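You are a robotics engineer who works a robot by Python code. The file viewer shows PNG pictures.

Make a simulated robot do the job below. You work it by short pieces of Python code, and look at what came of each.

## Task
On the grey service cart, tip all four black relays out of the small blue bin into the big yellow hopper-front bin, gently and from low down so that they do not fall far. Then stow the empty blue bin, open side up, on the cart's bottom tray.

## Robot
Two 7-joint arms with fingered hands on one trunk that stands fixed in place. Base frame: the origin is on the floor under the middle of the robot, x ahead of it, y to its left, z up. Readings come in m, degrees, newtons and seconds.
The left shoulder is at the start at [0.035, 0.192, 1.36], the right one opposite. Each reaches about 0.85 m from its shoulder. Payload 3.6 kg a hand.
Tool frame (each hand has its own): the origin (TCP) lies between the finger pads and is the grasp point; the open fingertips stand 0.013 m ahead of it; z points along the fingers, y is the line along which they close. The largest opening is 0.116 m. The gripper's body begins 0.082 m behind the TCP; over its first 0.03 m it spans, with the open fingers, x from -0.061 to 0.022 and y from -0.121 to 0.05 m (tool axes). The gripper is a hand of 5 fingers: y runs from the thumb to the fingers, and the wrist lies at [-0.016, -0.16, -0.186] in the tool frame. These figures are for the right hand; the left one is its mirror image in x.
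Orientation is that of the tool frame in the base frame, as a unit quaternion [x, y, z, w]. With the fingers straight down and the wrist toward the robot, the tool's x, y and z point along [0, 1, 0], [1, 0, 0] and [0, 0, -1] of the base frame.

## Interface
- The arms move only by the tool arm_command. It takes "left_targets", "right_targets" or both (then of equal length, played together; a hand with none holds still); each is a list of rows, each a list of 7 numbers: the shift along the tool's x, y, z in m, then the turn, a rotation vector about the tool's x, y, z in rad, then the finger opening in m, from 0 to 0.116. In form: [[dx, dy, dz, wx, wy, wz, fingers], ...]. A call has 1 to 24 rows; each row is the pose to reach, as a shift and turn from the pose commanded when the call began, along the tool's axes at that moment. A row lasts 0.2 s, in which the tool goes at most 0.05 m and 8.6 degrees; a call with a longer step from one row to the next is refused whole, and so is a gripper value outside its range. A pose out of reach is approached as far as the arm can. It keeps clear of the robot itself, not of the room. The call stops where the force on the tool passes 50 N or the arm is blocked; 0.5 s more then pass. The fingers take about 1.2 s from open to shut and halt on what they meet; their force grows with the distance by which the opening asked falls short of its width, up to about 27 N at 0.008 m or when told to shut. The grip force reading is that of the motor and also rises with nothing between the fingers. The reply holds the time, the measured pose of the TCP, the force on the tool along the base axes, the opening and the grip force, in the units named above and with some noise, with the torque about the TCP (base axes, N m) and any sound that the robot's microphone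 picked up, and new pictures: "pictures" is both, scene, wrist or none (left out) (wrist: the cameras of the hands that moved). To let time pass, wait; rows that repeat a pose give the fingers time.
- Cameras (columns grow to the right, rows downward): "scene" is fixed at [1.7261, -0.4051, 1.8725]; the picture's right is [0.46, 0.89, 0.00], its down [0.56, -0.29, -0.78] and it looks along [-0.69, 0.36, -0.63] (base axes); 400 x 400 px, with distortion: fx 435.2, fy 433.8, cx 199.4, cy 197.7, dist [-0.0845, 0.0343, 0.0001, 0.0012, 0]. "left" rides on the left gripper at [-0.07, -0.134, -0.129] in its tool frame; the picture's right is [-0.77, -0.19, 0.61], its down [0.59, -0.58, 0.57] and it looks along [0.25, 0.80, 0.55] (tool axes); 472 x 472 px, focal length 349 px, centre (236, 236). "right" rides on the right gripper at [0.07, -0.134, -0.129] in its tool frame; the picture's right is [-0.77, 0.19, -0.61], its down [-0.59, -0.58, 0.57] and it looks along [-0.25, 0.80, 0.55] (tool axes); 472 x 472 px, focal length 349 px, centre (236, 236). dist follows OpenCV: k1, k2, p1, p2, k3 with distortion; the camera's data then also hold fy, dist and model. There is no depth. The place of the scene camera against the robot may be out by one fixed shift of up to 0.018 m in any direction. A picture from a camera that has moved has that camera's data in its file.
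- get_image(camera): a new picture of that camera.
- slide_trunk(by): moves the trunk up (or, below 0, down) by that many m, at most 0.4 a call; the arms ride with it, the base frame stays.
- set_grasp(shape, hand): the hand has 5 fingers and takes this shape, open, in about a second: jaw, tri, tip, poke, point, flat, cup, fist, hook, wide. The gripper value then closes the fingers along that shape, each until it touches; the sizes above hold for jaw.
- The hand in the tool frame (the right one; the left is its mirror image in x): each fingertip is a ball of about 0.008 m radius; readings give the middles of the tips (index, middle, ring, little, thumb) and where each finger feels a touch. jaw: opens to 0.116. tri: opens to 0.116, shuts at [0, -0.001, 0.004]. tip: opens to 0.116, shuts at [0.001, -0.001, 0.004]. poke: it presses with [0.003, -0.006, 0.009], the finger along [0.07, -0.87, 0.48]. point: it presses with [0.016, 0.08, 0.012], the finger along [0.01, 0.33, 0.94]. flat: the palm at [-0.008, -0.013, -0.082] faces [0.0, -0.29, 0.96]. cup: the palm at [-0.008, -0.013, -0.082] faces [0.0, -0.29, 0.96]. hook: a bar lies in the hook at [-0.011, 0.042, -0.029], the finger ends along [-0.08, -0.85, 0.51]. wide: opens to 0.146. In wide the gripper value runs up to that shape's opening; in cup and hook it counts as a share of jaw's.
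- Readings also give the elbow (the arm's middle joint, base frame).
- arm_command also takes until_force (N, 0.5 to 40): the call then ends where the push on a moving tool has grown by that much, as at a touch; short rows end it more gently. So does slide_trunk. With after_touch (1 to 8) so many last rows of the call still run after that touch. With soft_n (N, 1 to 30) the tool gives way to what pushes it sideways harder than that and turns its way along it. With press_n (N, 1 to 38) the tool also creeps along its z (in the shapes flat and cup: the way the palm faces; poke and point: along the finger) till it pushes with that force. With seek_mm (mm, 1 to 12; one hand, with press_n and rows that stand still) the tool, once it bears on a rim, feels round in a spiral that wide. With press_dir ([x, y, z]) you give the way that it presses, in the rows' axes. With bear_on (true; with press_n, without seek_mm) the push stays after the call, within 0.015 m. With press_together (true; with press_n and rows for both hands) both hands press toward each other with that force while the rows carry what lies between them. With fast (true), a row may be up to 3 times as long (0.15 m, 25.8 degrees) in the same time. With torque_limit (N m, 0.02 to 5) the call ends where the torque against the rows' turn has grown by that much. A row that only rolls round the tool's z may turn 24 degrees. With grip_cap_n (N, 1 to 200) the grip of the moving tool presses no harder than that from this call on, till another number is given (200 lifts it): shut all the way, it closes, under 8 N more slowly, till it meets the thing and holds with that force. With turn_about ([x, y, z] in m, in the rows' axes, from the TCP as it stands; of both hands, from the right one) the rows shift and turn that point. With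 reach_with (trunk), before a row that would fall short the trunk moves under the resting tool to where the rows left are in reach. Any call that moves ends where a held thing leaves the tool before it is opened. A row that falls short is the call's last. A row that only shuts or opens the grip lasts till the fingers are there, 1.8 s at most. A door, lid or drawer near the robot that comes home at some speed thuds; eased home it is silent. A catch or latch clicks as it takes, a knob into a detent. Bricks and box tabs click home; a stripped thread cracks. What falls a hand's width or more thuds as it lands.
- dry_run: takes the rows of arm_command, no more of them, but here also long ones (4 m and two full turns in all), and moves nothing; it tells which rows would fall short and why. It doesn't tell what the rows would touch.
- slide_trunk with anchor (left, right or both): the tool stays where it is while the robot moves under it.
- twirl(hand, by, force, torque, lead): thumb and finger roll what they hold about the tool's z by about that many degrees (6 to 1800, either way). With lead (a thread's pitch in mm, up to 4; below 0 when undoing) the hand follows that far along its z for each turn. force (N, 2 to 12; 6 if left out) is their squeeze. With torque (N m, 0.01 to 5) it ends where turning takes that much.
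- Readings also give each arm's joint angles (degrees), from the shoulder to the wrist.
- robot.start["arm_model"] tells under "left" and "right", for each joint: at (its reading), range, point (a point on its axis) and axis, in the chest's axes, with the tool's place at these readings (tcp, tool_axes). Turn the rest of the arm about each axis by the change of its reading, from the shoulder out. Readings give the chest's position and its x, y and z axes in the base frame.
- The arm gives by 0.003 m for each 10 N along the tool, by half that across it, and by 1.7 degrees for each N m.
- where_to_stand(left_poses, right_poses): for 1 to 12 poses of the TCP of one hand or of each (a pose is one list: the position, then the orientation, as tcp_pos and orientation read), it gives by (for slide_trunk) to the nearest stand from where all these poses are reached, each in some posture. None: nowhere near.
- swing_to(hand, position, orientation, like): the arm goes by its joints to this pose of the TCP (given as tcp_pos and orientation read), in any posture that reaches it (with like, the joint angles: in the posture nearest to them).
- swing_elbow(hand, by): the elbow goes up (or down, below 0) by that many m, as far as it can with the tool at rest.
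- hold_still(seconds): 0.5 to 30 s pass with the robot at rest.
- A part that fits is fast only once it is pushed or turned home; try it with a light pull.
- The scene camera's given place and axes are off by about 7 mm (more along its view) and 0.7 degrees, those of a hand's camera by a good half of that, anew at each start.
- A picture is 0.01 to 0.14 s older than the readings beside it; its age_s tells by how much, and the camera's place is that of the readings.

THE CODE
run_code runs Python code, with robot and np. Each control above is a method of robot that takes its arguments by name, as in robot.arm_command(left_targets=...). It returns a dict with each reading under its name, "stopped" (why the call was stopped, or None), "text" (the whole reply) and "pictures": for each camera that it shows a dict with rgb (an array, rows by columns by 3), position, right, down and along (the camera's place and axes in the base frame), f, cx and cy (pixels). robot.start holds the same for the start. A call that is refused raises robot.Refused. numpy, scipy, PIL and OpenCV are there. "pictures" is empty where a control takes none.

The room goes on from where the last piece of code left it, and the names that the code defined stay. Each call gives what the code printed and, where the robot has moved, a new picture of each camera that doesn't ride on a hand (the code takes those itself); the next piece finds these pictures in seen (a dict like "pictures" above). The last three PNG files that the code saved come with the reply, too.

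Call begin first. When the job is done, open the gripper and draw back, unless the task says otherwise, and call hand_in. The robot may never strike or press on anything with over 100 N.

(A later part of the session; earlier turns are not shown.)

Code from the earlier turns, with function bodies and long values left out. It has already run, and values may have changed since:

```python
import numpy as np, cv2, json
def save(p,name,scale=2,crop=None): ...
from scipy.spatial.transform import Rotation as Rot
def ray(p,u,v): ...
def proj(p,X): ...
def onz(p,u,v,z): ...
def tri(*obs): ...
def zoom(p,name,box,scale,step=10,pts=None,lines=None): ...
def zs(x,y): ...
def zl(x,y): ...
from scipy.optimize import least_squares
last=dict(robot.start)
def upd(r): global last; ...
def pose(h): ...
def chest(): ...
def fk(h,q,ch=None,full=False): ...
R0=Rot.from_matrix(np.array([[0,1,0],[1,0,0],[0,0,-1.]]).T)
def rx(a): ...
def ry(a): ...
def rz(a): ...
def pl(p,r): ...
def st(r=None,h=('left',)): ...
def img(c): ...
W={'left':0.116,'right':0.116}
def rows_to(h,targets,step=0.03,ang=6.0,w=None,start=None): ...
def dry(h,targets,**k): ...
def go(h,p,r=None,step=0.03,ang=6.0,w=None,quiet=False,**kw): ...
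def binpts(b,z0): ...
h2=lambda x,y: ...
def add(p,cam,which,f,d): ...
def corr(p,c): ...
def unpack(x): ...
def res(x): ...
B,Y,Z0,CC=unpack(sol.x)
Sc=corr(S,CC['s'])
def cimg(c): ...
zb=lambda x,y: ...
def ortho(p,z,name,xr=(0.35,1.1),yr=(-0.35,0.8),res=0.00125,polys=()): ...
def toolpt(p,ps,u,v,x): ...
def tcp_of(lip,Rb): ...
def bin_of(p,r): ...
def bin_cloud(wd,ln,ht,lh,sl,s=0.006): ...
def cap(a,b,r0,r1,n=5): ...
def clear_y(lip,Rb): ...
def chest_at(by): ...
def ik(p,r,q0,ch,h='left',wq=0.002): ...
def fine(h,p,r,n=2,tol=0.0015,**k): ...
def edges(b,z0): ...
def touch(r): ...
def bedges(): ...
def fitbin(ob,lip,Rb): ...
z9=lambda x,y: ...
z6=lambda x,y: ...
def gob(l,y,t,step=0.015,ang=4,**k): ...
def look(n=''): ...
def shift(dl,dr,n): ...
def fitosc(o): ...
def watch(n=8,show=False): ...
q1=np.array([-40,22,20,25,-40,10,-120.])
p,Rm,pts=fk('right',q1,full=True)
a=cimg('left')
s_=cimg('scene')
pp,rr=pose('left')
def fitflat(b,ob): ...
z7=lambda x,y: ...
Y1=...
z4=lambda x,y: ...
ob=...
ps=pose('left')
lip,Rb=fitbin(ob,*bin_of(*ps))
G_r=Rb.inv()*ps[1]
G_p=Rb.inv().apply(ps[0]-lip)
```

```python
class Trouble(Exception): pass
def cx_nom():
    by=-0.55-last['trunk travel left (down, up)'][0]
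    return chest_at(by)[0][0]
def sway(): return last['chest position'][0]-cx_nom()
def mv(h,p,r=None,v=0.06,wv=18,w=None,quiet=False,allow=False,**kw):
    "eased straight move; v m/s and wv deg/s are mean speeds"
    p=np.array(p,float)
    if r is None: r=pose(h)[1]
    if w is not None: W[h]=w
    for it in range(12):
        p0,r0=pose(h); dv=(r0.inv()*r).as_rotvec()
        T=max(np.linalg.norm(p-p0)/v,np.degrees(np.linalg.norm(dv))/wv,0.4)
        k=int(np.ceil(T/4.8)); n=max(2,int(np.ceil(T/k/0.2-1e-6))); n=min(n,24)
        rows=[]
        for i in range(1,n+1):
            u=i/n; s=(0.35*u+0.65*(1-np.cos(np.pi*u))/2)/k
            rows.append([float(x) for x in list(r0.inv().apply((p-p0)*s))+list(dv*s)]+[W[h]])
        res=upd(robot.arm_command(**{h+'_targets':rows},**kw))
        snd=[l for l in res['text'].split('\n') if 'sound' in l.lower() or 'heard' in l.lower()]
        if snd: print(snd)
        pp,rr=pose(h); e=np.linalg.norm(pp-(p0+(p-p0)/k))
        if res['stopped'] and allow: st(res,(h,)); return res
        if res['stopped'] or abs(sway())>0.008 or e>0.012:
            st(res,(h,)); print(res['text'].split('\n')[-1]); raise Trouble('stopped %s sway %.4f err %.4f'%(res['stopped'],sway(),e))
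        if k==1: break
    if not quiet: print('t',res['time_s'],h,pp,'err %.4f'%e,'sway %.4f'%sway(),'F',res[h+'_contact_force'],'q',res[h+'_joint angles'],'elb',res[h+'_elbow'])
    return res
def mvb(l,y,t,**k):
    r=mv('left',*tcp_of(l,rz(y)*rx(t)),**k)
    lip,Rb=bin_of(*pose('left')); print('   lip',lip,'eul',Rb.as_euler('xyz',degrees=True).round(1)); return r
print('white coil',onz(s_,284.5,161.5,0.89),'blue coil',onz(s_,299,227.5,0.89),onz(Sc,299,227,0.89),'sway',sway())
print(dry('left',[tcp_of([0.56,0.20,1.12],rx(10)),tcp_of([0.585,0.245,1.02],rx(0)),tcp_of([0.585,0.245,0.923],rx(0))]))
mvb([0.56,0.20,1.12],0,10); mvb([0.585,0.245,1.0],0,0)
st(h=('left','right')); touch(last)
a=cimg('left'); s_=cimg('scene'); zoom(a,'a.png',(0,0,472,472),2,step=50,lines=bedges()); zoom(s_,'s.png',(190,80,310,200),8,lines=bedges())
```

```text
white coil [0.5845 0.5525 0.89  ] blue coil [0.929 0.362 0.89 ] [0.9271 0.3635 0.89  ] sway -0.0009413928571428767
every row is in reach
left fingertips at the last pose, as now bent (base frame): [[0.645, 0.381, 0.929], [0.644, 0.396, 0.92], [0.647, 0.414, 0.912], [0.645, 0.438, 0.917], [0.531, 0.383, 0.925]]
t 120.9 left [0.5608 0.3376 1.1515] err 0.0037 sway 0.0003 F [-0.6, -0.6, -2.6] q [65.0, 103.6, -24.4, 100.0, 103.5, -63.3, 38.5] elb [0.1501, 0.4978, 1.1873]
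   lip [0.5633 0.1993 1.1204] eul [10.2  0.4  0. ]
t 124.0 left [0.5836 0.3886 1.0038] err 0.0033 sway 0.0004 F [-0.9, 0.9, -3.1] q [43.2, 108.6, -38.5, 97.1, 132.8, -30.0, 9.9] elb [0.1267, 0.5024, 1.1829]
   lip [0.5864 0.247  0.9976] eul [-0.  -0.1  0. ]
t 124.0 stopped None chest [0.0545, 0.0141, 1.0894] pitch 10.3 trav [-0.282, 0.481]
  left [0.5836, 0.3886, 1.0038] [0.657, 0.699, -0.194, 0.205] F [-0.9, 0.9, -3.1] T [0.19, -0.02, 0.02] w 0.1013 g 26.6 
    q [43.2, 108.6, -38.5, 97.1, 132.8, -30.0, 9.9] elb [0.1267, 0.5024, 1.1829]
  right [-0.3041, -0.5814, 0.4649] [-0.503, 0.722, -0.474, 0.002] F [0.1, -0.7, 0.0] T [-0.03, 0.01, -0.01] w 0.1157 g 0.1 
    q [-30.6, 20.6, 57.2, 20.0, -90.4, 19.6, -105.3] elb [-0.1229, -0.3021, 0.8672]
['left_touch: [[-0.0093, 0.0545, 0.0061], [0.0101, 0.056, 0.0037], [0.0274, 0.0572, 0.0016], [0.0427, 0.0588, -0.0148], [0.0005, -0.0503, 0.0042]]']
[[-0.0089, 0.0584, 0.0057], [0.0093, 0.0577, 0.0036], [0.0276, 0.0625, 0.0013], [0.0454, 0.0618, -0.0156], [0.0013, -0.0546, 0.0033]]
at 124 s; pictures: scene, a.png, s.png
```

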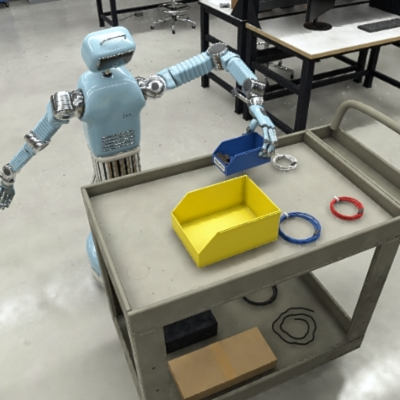

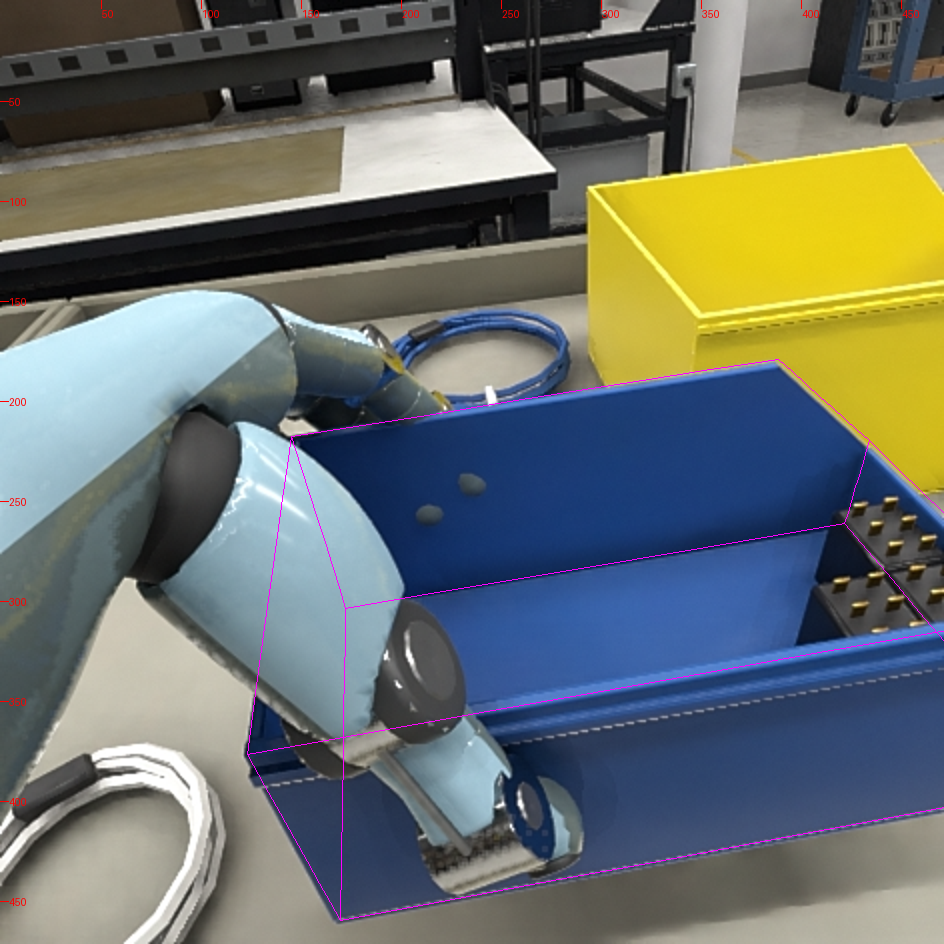

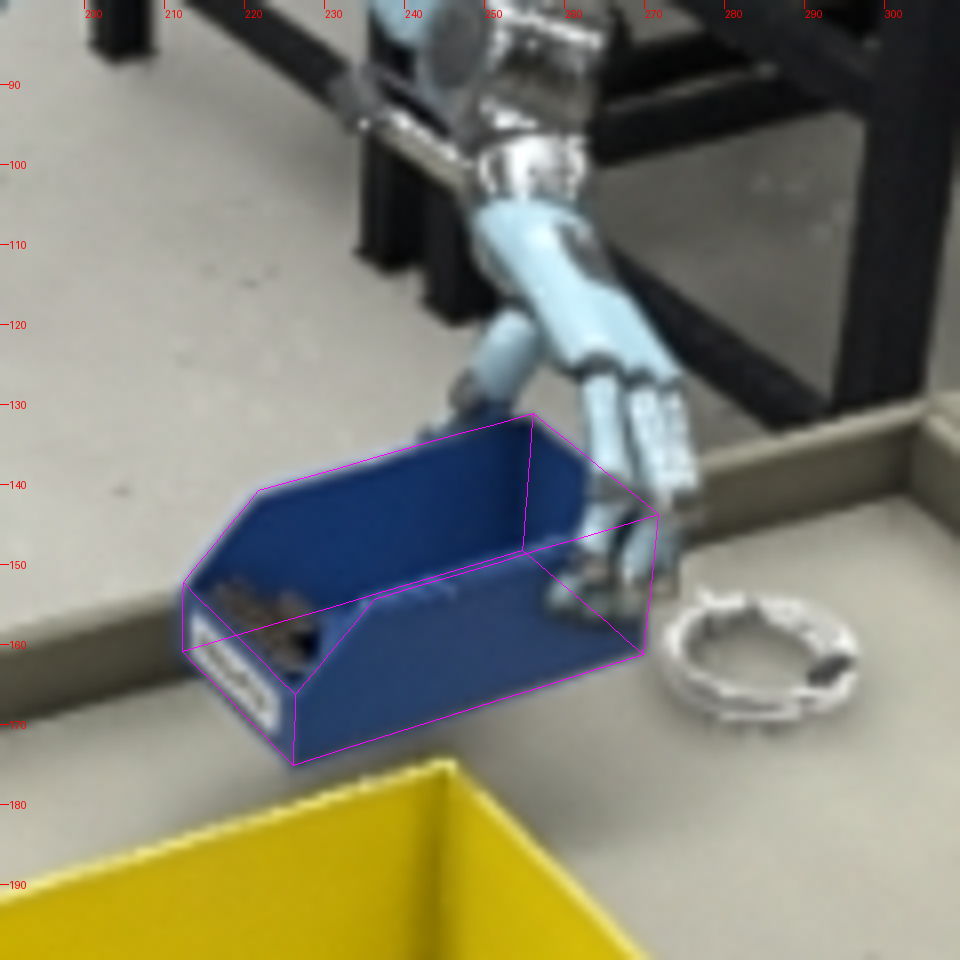

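```python
mvb([0.585,0.245,0.935],0,0,v=0.04)
r=mvb([0.585,0.245,0.919],0,0,v=0.008,until_force=3,allow=True); st()
r=upd(robot.arm_command(left_targets=[[0,0,0,0,0,0,0.108],[0,0,0,0,0,0,0.125],[0,0,0,0,0,0,0.146]])); W['left']=0.146; st(); touch(r)
p,rr=pose('left'); mv('left',p+[0,0.02,0.13],rr)
a=cimg('left'); s_=cimg('scene'); save(a,'a.png'); zoom(s_,'s.png',(160,100,330,280),6)
```

```text
t 125.9 left [0.5812 0.3869 0.9417] err 0.0013 sway 0.0005 F [-0.2, -0.9, -1.7] q [37.8, 105.4, -41.1, 98.9, 134.3, -21.8, 4.3] elb [0.1337, 0.5047, 1.1633]
   lip [0.584  0.2453 0.9355] eul [-0.  -0.1  0. ]
t 128.4 stopped stopped in row 10 (left hand): the force on the tool changed by as much as was asked; the commanded pose now lies on the row's line, as far along as the tool got chest [0.0543, 0.0146, 1.0882] pitch 10.4 trav [-0.282, 0.481]
  left [0.5822, 0.3852, 0.9301] [0.657, 0.699, -0.194, 0.205] F [-0.5, -0.3, -1.4] T [0.08, 0.04, 0.0] w 0.1011 g 27.1 
    q [37.2, 104.4, -41.3, 98.7, 133.8, -21.1, 4.0] elb [0.1376, 0.5046, 1.1591]
   lip [0.585  0.2436 0.9239] eul [-0.  -0.1  0. ]
t 128.4 stopped stopped in row 10 (left hand): the force on the tool changed by as much as was asked; the commanded pose now lies on the row's line, as far along as the tool got chest [0.0543, 0.0146, 1.0882] pitch 10.4 trav [-0.282, 0.481]
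  left [0.5822, 0.3852, 0.9301] [0.657, 0.699, -0.194, 0.205] F [-0.5, -0.3, -1.4] T [0.08, 0.04, 0.0] w 0.1011 g 27.1 
    q [37.2, 104.4, -41.3, 98.7, 133.8, -21.1, 4.0] elb [0.1376, 0.5046, 1.1591]
t 130.3 stopped None chest [0.0542, 0.0143, 1.0884] pitch 10.4 trav [-0.28, 0.482]
  left [0.5826, 0.3847, 0.9299] [0.657, 0.699, -0.194, 0.205] F [-0.6, 0.3, 0.6] T [-0.01, 0.0, -0.02] w 0.1455 g 0.1 
    q [37.3, 104.2, -41.3, 98.6, 133.6, -21.2, 4.2] elb [0.1376, 0.5046, 1.1591]
[]
[[-0.009, 0.0815, -0.0056], [0.0099, 0.0812, -0.0052], [0.0284, 0.0825, -0.01], [0.0447, 0.0758, -0.0301], [-0.0012, -0.0804, -0.0025]]
t 133.0 stopped None chest [0.0544, 0.0143, 1.0877] pitch 10.4 trav [-0.281, 0.482]
  left [0.584, 0.3892, 1.0621] [0.657, 0.699, -0.194, 0.205] F [0.0, -0.1, -0.4] T [0.03, -0.02, 0.05] w 0.145 g 0.0 
    q [48.2, 109.0, -33.9, 93.6, 129.3, -39.8, 15.7] elb [0.1288, 0.4991, 1.1875]
stops so far: 3
Traceback (most recent call last):
  File "code31", line 5, in <module>
    p,rr=pose('left'); mv('left',p+[0,0.02,0.13],rr)
                       ~~^^^^^^^^^^^^^^^^^^^^^^^^^^^
  File "code30", line 26, in mv
    st(res,(h,)); print(res['text'].split('\n')[-1]); raise Trouble('stopped %s sway %.4f err %.4f'%(res['stopped'],sway(),e))
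                                                      ^^^^^^^^^^^^^^^^^^^^^^^^^^^^^^^^^^^^^^^^^^^^^^^^^^^^^^^^^^^^^^^^^^^^^^^^
Trouble: stopped None sway -0.0001 err 0.0157
at 133 s; pictures: scene
```

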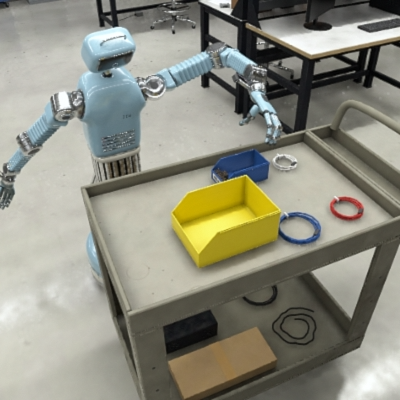

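```python
r=upd(robot.hold_still(seconds=1)); st(); touch(r)
p,rr=pose('left'); mv('left',p+[0,0.0,0.03],rr)
a=cimg('left'); s_=cimg('scene'); save(a,'a.png'); zoom(s_,'s.png',(160,100,330,280),6)
```

```text
t 134.0 stopped None chest [0.0544, 0.0151, 1.0878] pitch 10.4 trav [-0.28, 0.482]
  left [0.5838, 0.3895, 1.0626] [0.656, 0.7, -0.194, 0.205] F [0.4, -0.4, -0.2] T [-0.01, -0.01, 0.0] w 0.145 g 0.0 
    q [48.1, 109.2, -33.9, 93.6, 129.5, -39.8, 15.6] elb [0.1288, 0.4991, 1.1875]
[]
[[-0.009, 0.0815, -0.0056], [0.0099, 0.0812, -0.0052], [0.0284, 0.0825, -0.01], [0.044, 0.0746, -0.0281], [0.0004, -0.0811, -0.0037]]
t 135.0 left [0.5837 0.3921 1.0891] err 0.0044 sway -0.0001 F [-0.5, 0.7, -0.3] q [51.4, 108.1, -31.2, 91.0, 126.5, -45.7, 18.7] elb [0.133, 0.5001, 1.1862]
at 135 s; pictures: scene, a.png, s.png
```

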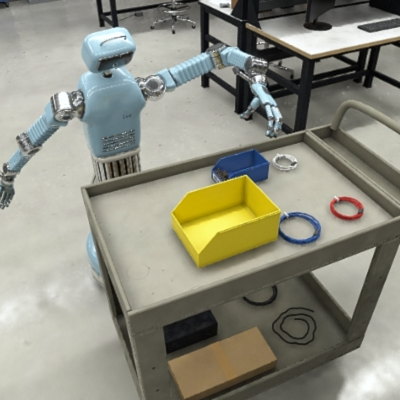

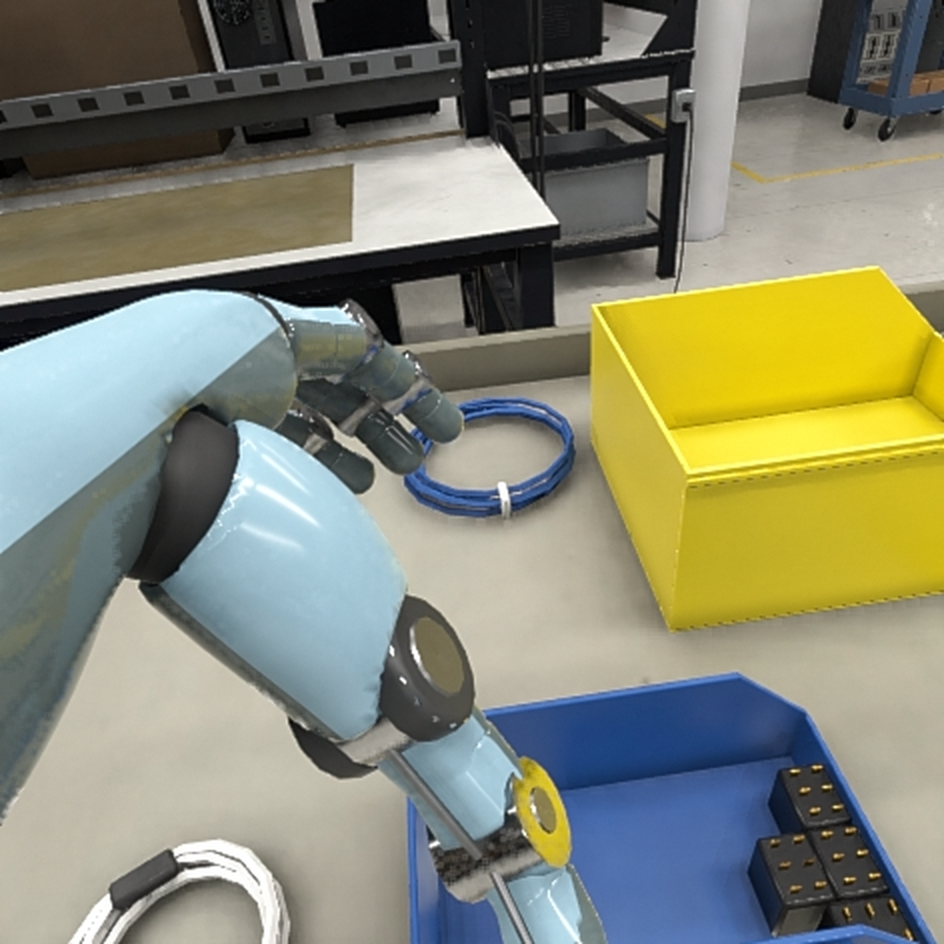

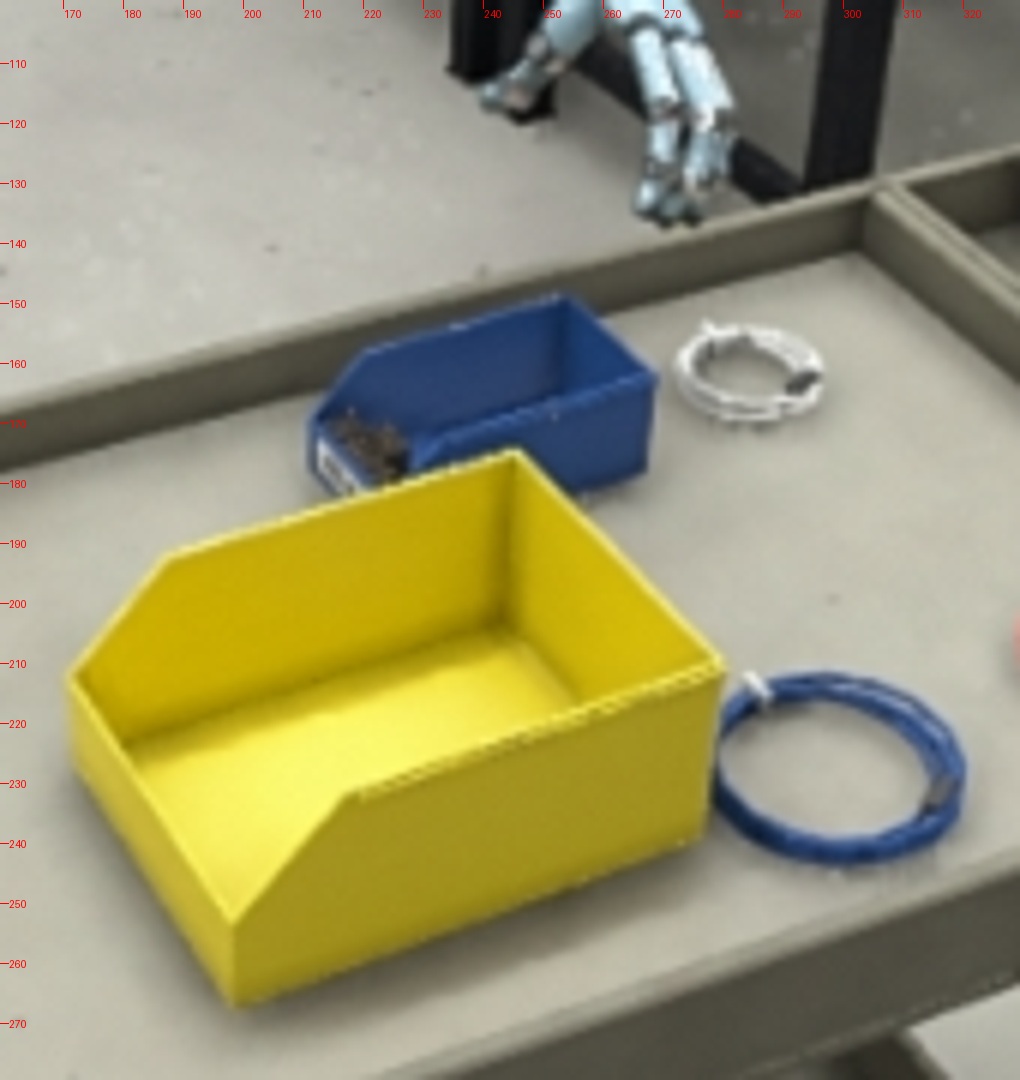

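```python
Y1=fitflat(Y1,[(a,'bt_near',h2(686,474)),(a,'bb_near',h2(673,631)),(a,'bt_far',h2(591,305)),(a,'sl_far',h2(879,266)),(a,'bb_far',h2(593,447))])
r=upd(robot.set_grasp(shape='jaw',hand='left')); W['left']=0.06
def ywall(b,dy,z): return np.array([b[0],b[1],z])+rz(b[2]).apply([-b[3]/2+0.001,dy,0])
yp=ywall(Y1,-0.045,0.985); yr=rz(Y1[2])*R0; print(yp)
print(dry('left',[(yp+[0,0,0.075],yr),(yp,yr),(ywall(Y,-0.045,0.985),R0)]))
mv('left',yp+[0,0,0.075],yr,v=0.07); mv('left',yp+[0,0,0.05],yr,v=0.04)
a=cimg('left'); s_=cimg('scene'); zoom(a,'a.png',(0,0,472,472),2,step=50,lines=edges(Y1,Z0)); zoom(s_,'s.png',(150,100,330,280),5,lines=edges(Y1,Z0))
```

```text
[ 0.8264  0.1294 -2.0201] rms 1.413580813008995
[0.7201 0.0882 0.985 ]
every row is in reach
left fingertips at the last pose, as now bent (base frame): [[0.712, -0.033, 0.981], [0.712, -0.014, 0.982], [0.713, 0.004, 0.986], [0.713, 0.02, 1.006], [0.578, -0.024, 0.982]]
t 141.7 left [0.7187 0.0868 1.0626] err 0.0032 sway -0.0006 F [0.7, 0.9, 0.1] q [98.4, 48.2, -55.0, 81.5, 56.2, -79.4, 50.8] elb [0.3856, 0.318, 1.1515]
t 142.9 left [0.7231 0.0884 1.0336] err 0.0034 sway -0.0006 F [-0.1, 0.2, 0.1] q [96.3, 48.7, -57.1, 83.0, 55.0, -76.6, 52.8] elb [0.3866, 0.3231, 1.1345]
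at 143 s; pictures: scene, a.png, s.png
```

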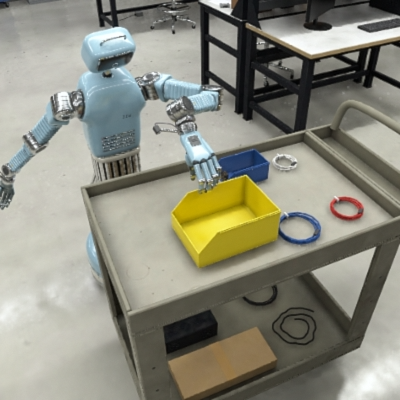

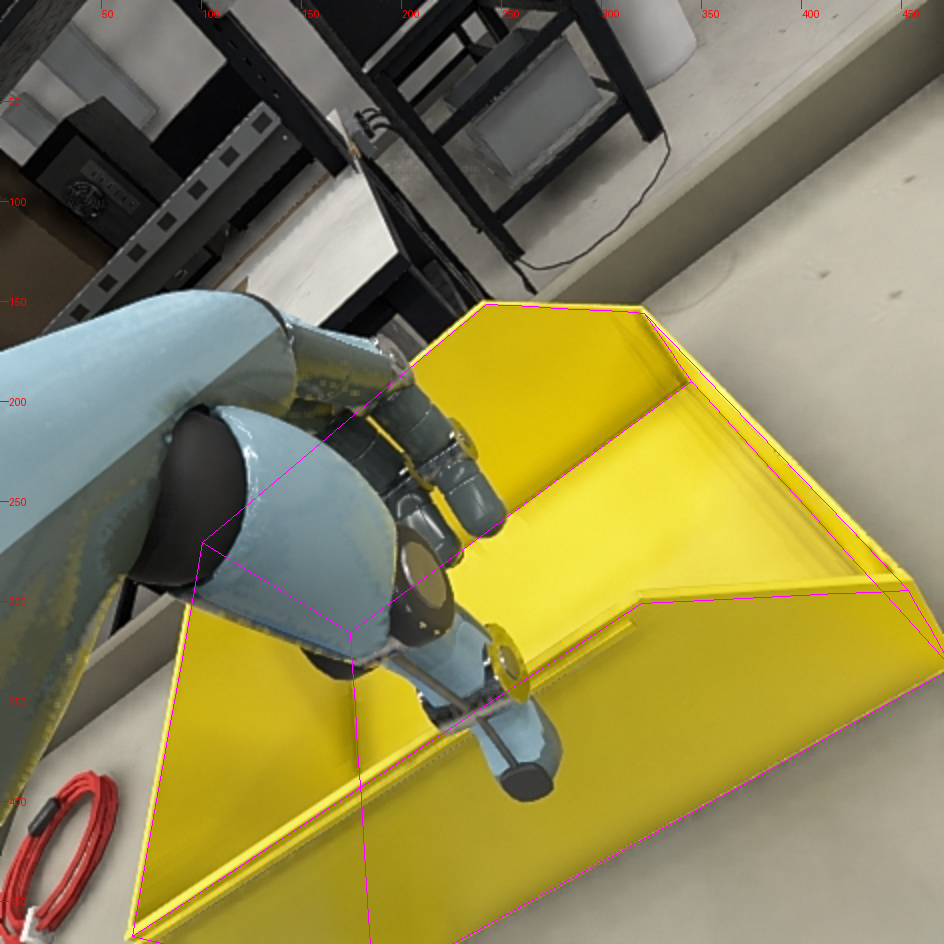

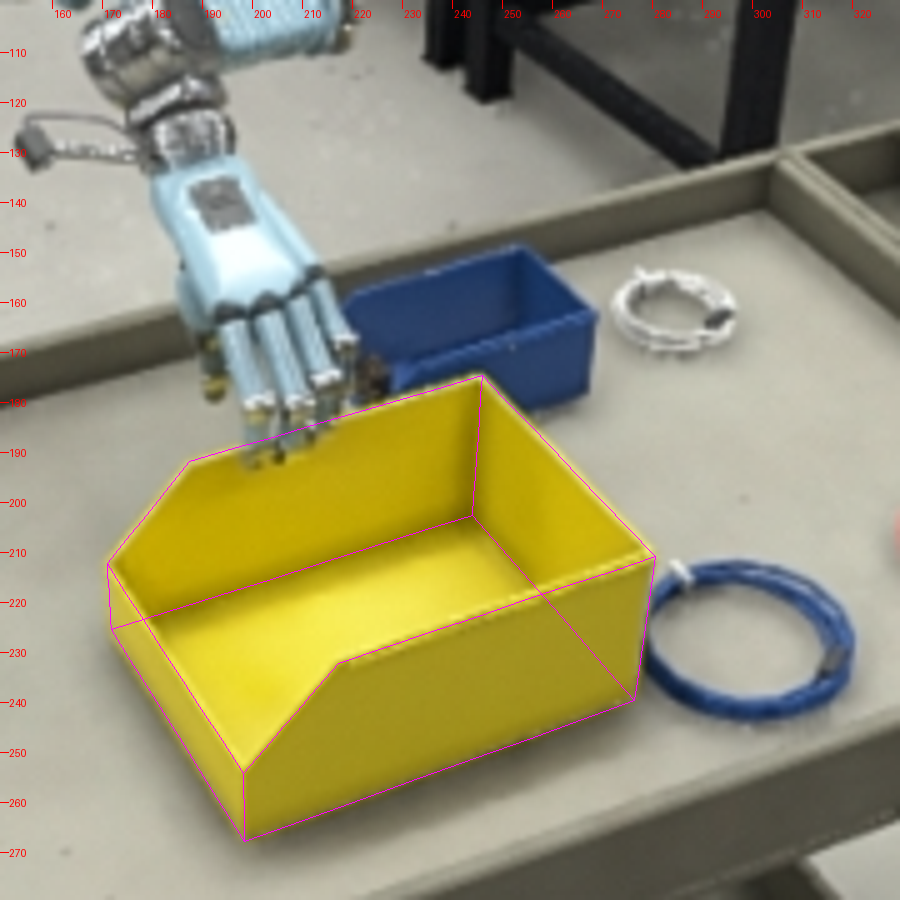

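```python
r=mv('left',yp+[0.001,0,0],yr,v=0.02,until_force=4)
r=upd(robot.arm_command(left_targets=[[0,0,0,0,0,0,0.03],[0,0,0,0,0,0,0.015],[0,0,0,0,0,0,0.0],[0,0,0,0,0,0,0.0]])); W['left']=0.0; st(); touch(r)
a=cimg('left'); s_=cimg('scene'); zoom(a,'a.png',(0,0,472,472),2,step=50,lines=edges(Y1,Z0)); zoom(s_,'s.png',(150,100,330,280),5,lines=edges(Y1,Z0))
```

```text
t 146.0 left [0.719  0.0876 0.9838] err 0.0024 sway -0.0005 F [1.5, -0.3, 0.0] q [90.8, 48.8, -58.1, 86.9, 50.5, -74.1, 56.5] elb [0.3831, 0.3312, 1.106]
t 149.8 stopped None chest [0.0547, 0.0149, 1.0878] pitch 10.4 trav [-0.279, 0.483]
  left [0.7193, 0.0871, 0.9834] [0.72, 0.694, 0.001, 0.002] F [1.2, 0.8, 1.3] T [0.06, -0.04, -0.06] w 0.0061 g 27.4 
    q [90.8, 48.7, -58.2, 86.9, 50.4, -74.0, 56.5] elb [0.3831, 0.3312, 1.106]
['left_touch: [[-0.0071, -0.0033, 0.0027], [0.0091, -0.0041, 0.0057], [0.0282, -0.0031, -0.0004], -, [-0.0001, -0.0076, 0.0027]]']
[[-0.0083, 0.0015, 0.0026], [0.0102, 0.0021, 0.0038], [0.0279, 0.0031, -0.0004], [0.0434, 0.0031, -0.0157], [0.0007, -0.012, 0.0033]]
at 150 s; pictures: scene, a.png, s.png
```

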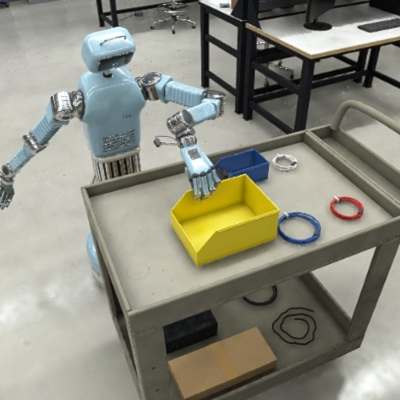

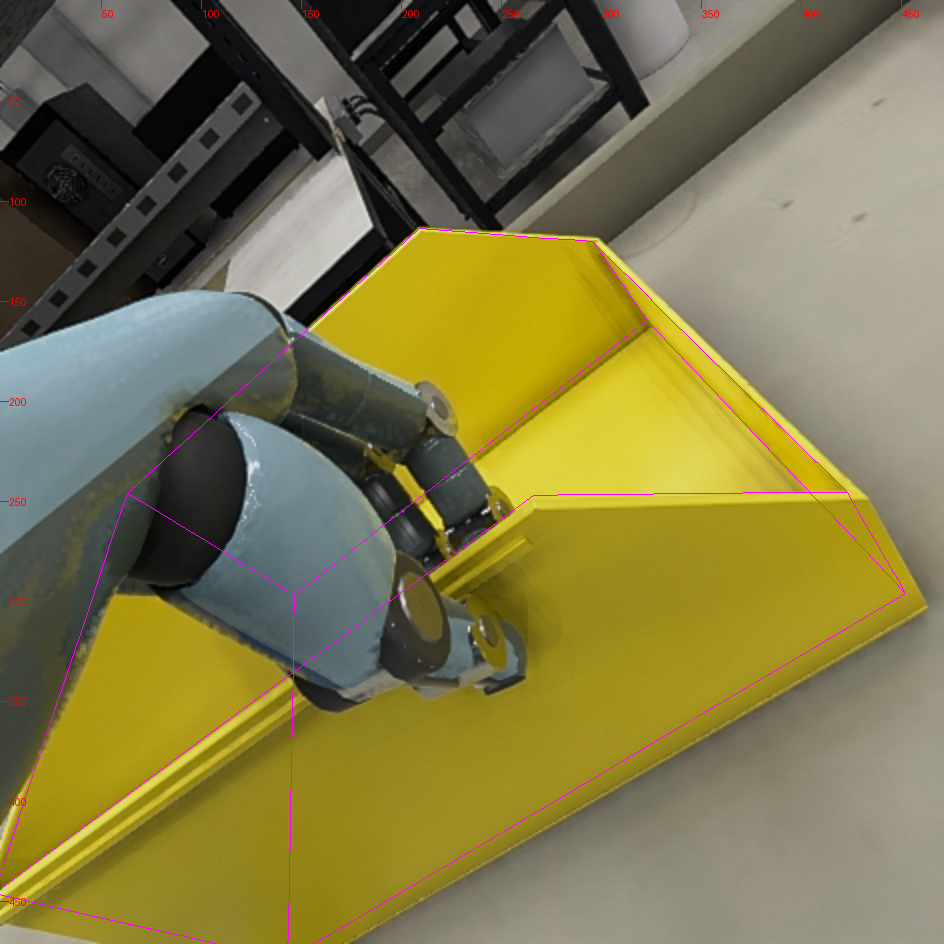

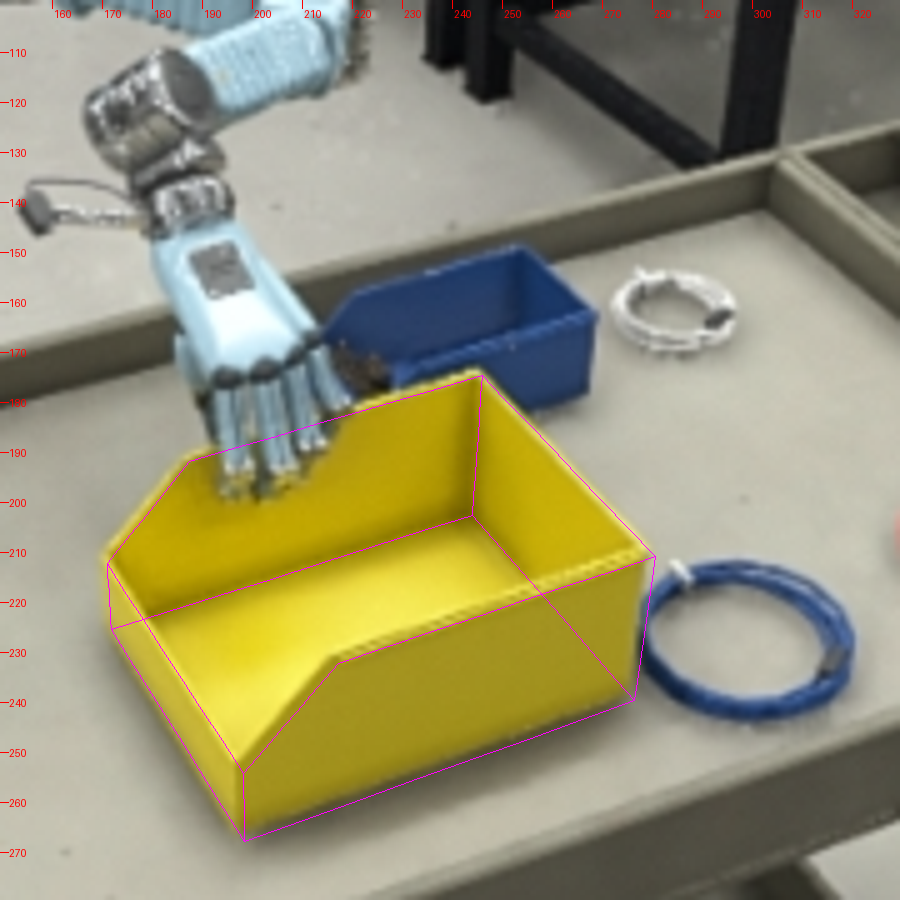

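```python
p,rr=pose('left'); tgt=ywall(Y,-0.045,p[2]+0.0005)+[0.0,0.005,0]
mid=(p+tgt)/2
mv('left',mid,rz(-1)*R0,v=0.03); mv('left',tgt,rz(0.1)*R0,v=0.03); touch(last)
a=cimg('left'); s_=cimg('scene'); zoom(a,'a.png',(0,0,472,472),2,step=50,lines=edges(Y,Z0)); zoom(s_,'s.png',(110,100,310,280),5,lines=edges(Y,Z0))
```

```text
t 152.4 left [0.6815 0.0349 0.9844] err 0.0016 sway -0.0004 F [0.6, 0.6, -0.3] q [92.8, 43.7, -59.0, 92.7, 47.2, -82.4, 65.6] elb [0.3947, 0.3054, 1.1092]
t 155.3 left [ 0.6467 -0.0172  0.9845] err 0.0016 sway -0.0003 F [-0.1, 0.4, 1.7] q [95.7, 38.0, -60.9, 96.4, 46.0, -88.9, 74.0] elb [0.4007, 0.2716, 1.1156]
['left_touch: [[-0.0079, -0.0025, 0.0029], [0.0067, -0.0037, 0.008], [0.0267, -0.0063, -0.0012], -, [0.0007, -0.0072, 0.0032]]']
[[-0.0073, 0.0019, 0.0032], [0.0101, 0.001, 0.0033], [0.0278, 0.0004, -0.0009], [0.0441, 0.0017, -0.0162], [0.0007, -0.012, 0.0033]]
at 155 s; pictures: scene, a.png, s.png
```

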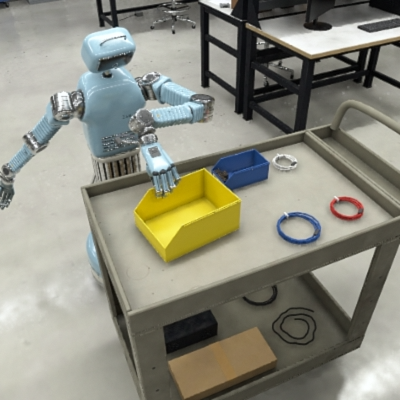

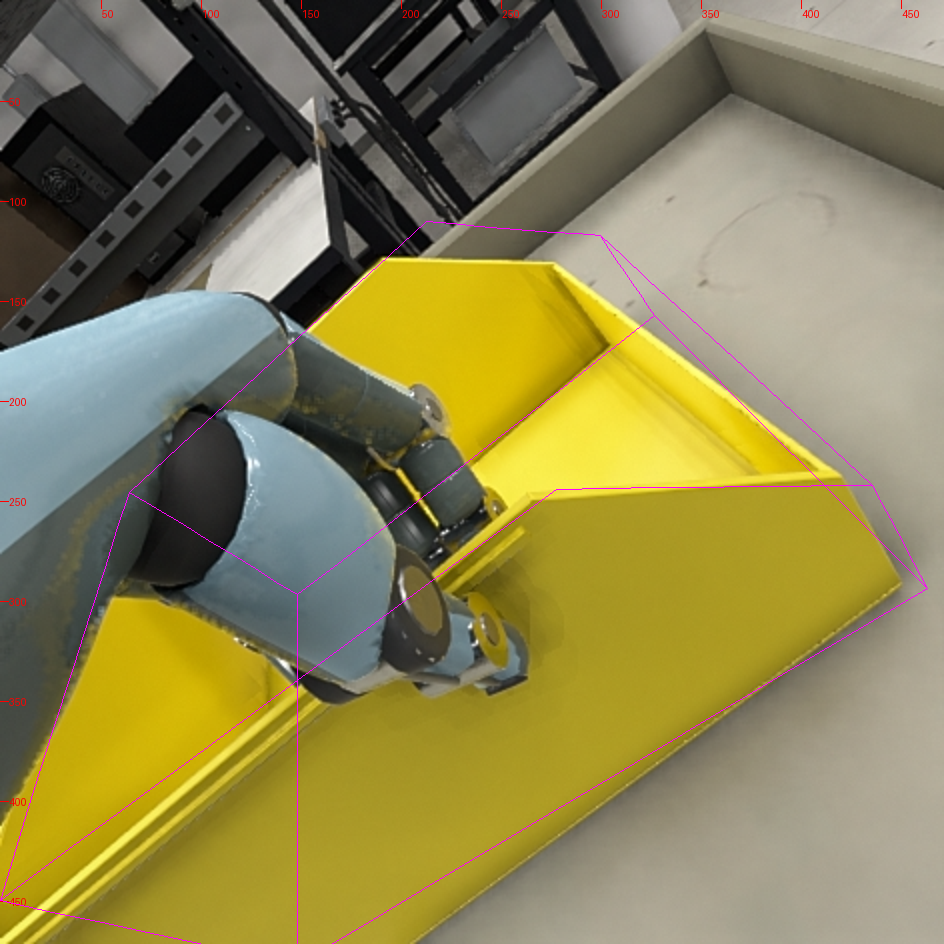

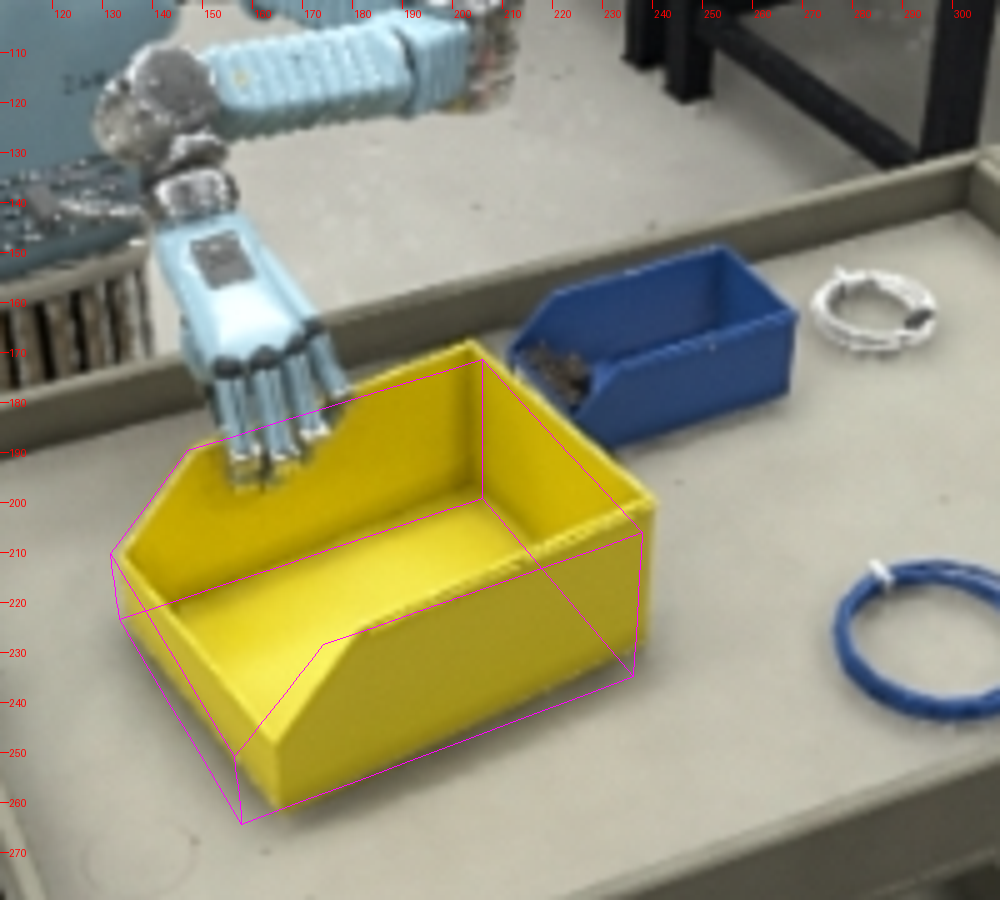

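```python
p,rr=pose('left'); mv('left',p,rz(-10)*R0,wv=6)
a=cimg('left'); s_=cimg('scene'); zoom(a,'a.png',(0,0,472,472),2,step=50,lines=edges(Y,Z0)); zoom(s_,'s.png',(110,100,310,280),5,lines=edges(Y,Z0))
```

```text
t 157.6 left [ 0.6486 -0.0173  0.9849] err 0.0019 sway -0.0004 F [-1.1, 0.5, -0.7] q [93.8, 41.3, -59.3, 97.8, 48.9, -81.9, 64.9] elb [0.3977, 0.2895, 1.1104]
at 158 s; pictures: scene, a.png, s.png
```

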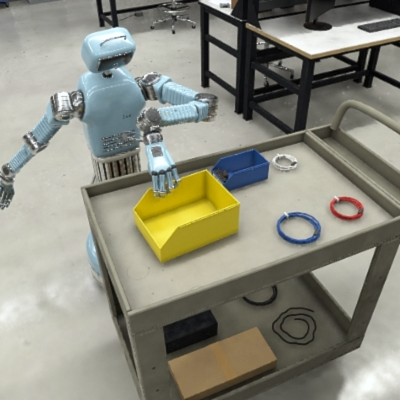

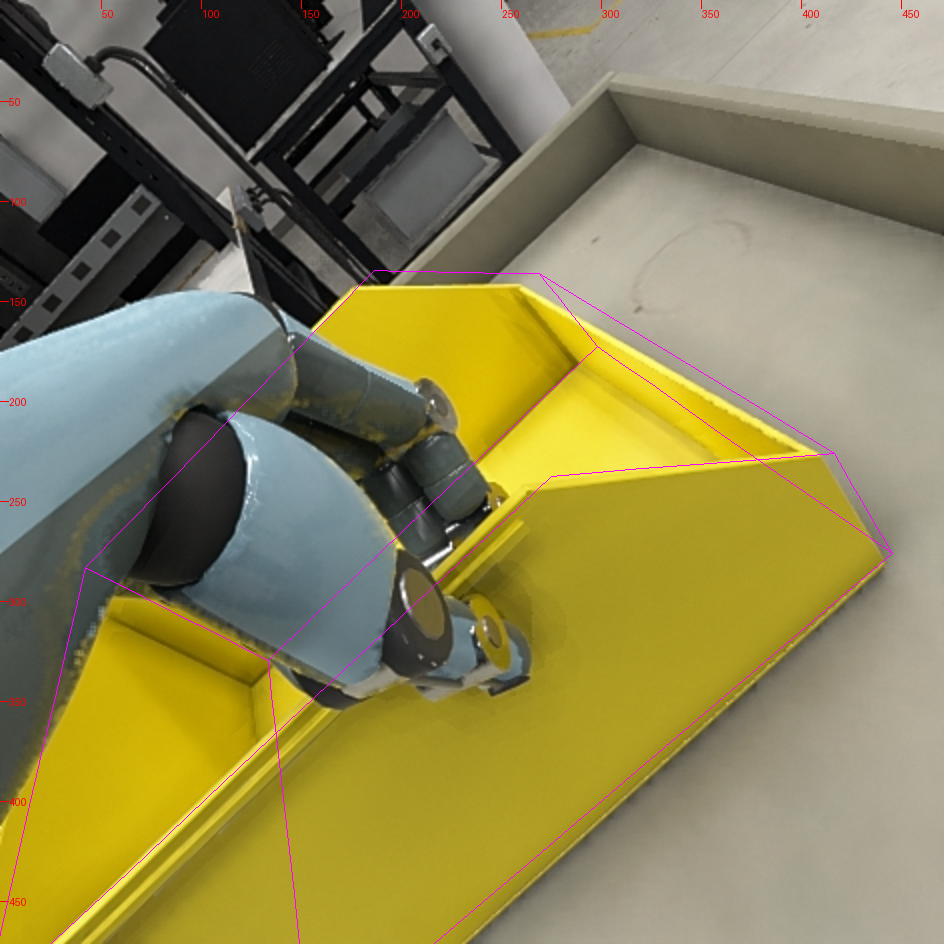

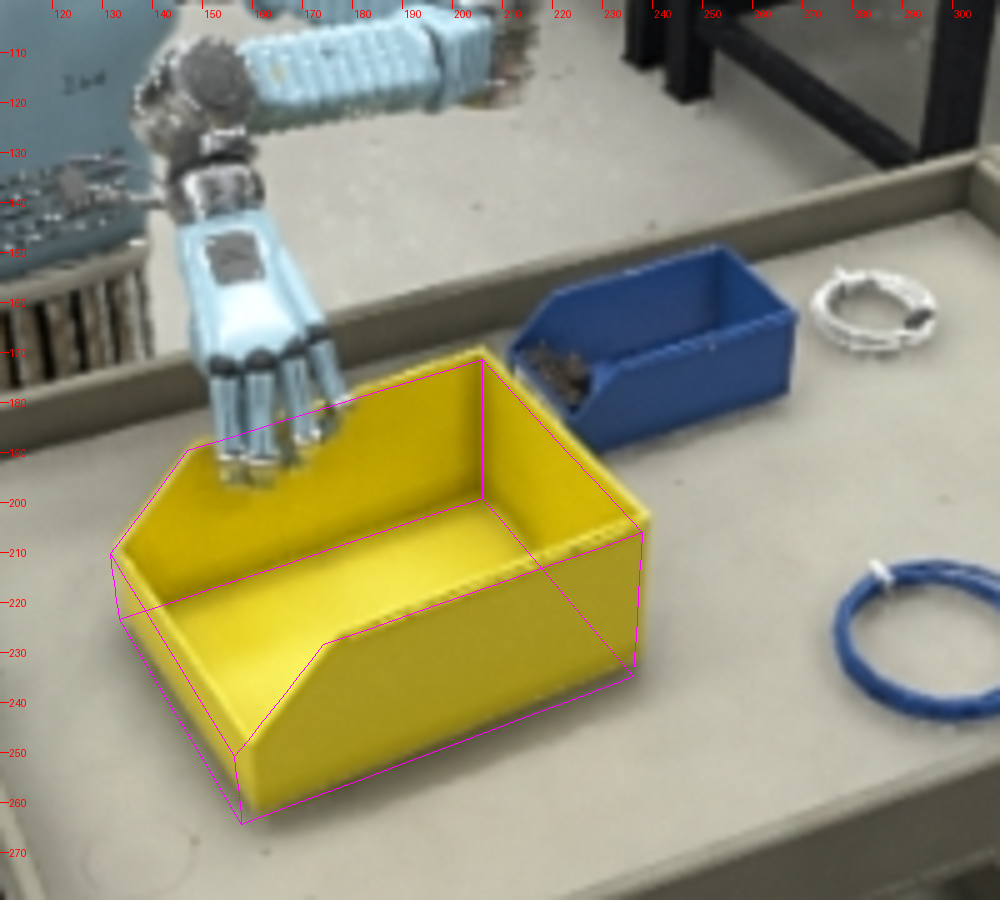

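```python
p,rr=pose('left'); mv('left',p,rz(-15)*R0,wv=6)
r=upd(robot.arm_command(left_targets=[[0,0,0,0,0,0,0.015],[0,0,0,0,0,0,0.035],[0,0,0,0,0,0,0.06]])); W['left']=0.06; st(); touch(r)
p,rr=pose('left'); mv('left',p+[0,0,0.09],rr,v=0.04)
mv('left',[0.55,0.22,1.12],R0,v=0.07)
a=cimg('left'); s_=cimg('scene'); save(a,'a.png'); zoom(s_,'s.png',(120,140,290,280),6)
```

```text
t 159.0 left [ 0.6487 -0.0169  0.9845] err 0.0006 sway -0.0005 F [0.2, -0.2, 0.9] q [92.1, 43.4, -58.1, 98.8, 50.5, -77.2, 59.8] elb [0.3914, 0.3025, 1.1073]
t 161.7 stopped None chest [0.0547, 0.0148, 1.0874] pitch 10.4 trav [-0.279, 0.483]
  left [0.6486, -0.017, 0.9846] [0.794, 0.608, 0.0, 0.002] F [-0.1, -0.3, 0.0] T [0.02, 0.03, -0.02] w 0.0589 g 0.0 
    q [92.2, 43.4, -58.0, 98.7, 50.8, -77.1, 59.5] elb [0.3914, 0.3025, 1.1073]
[]
[[-0.0078, 0.0381, 0.004], [0.0103, 0.0363, 0.0041], [0.0281, 0.0378, 0.0004], [0.0436, 0.0412, -0.0168], [0.0004, -0.0378, 0.005]]
t 164.6 left [ 0.6486 -0.0182  1.0745] err 0.0012 sway -0.0004 F [0.3, -0.4, -0.2] q [101.5, 43.4, -54.0, 92.2, 59.5, -82.2, 53.7] elb [0.3947, 0.2899, 1.1554]
t 168.9 left [0.5491 0.22   1.12  ] err 0.0009 sway -0.0005 F [0.2, -0.5, -0.1] q [91.1, 83.7, -39.3, 118.2, 76.6, -88.6, 56.4] elb [0.257, 0.4582, 1.1789]
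at 169 s; pictures: scene, a.png, s.png
```

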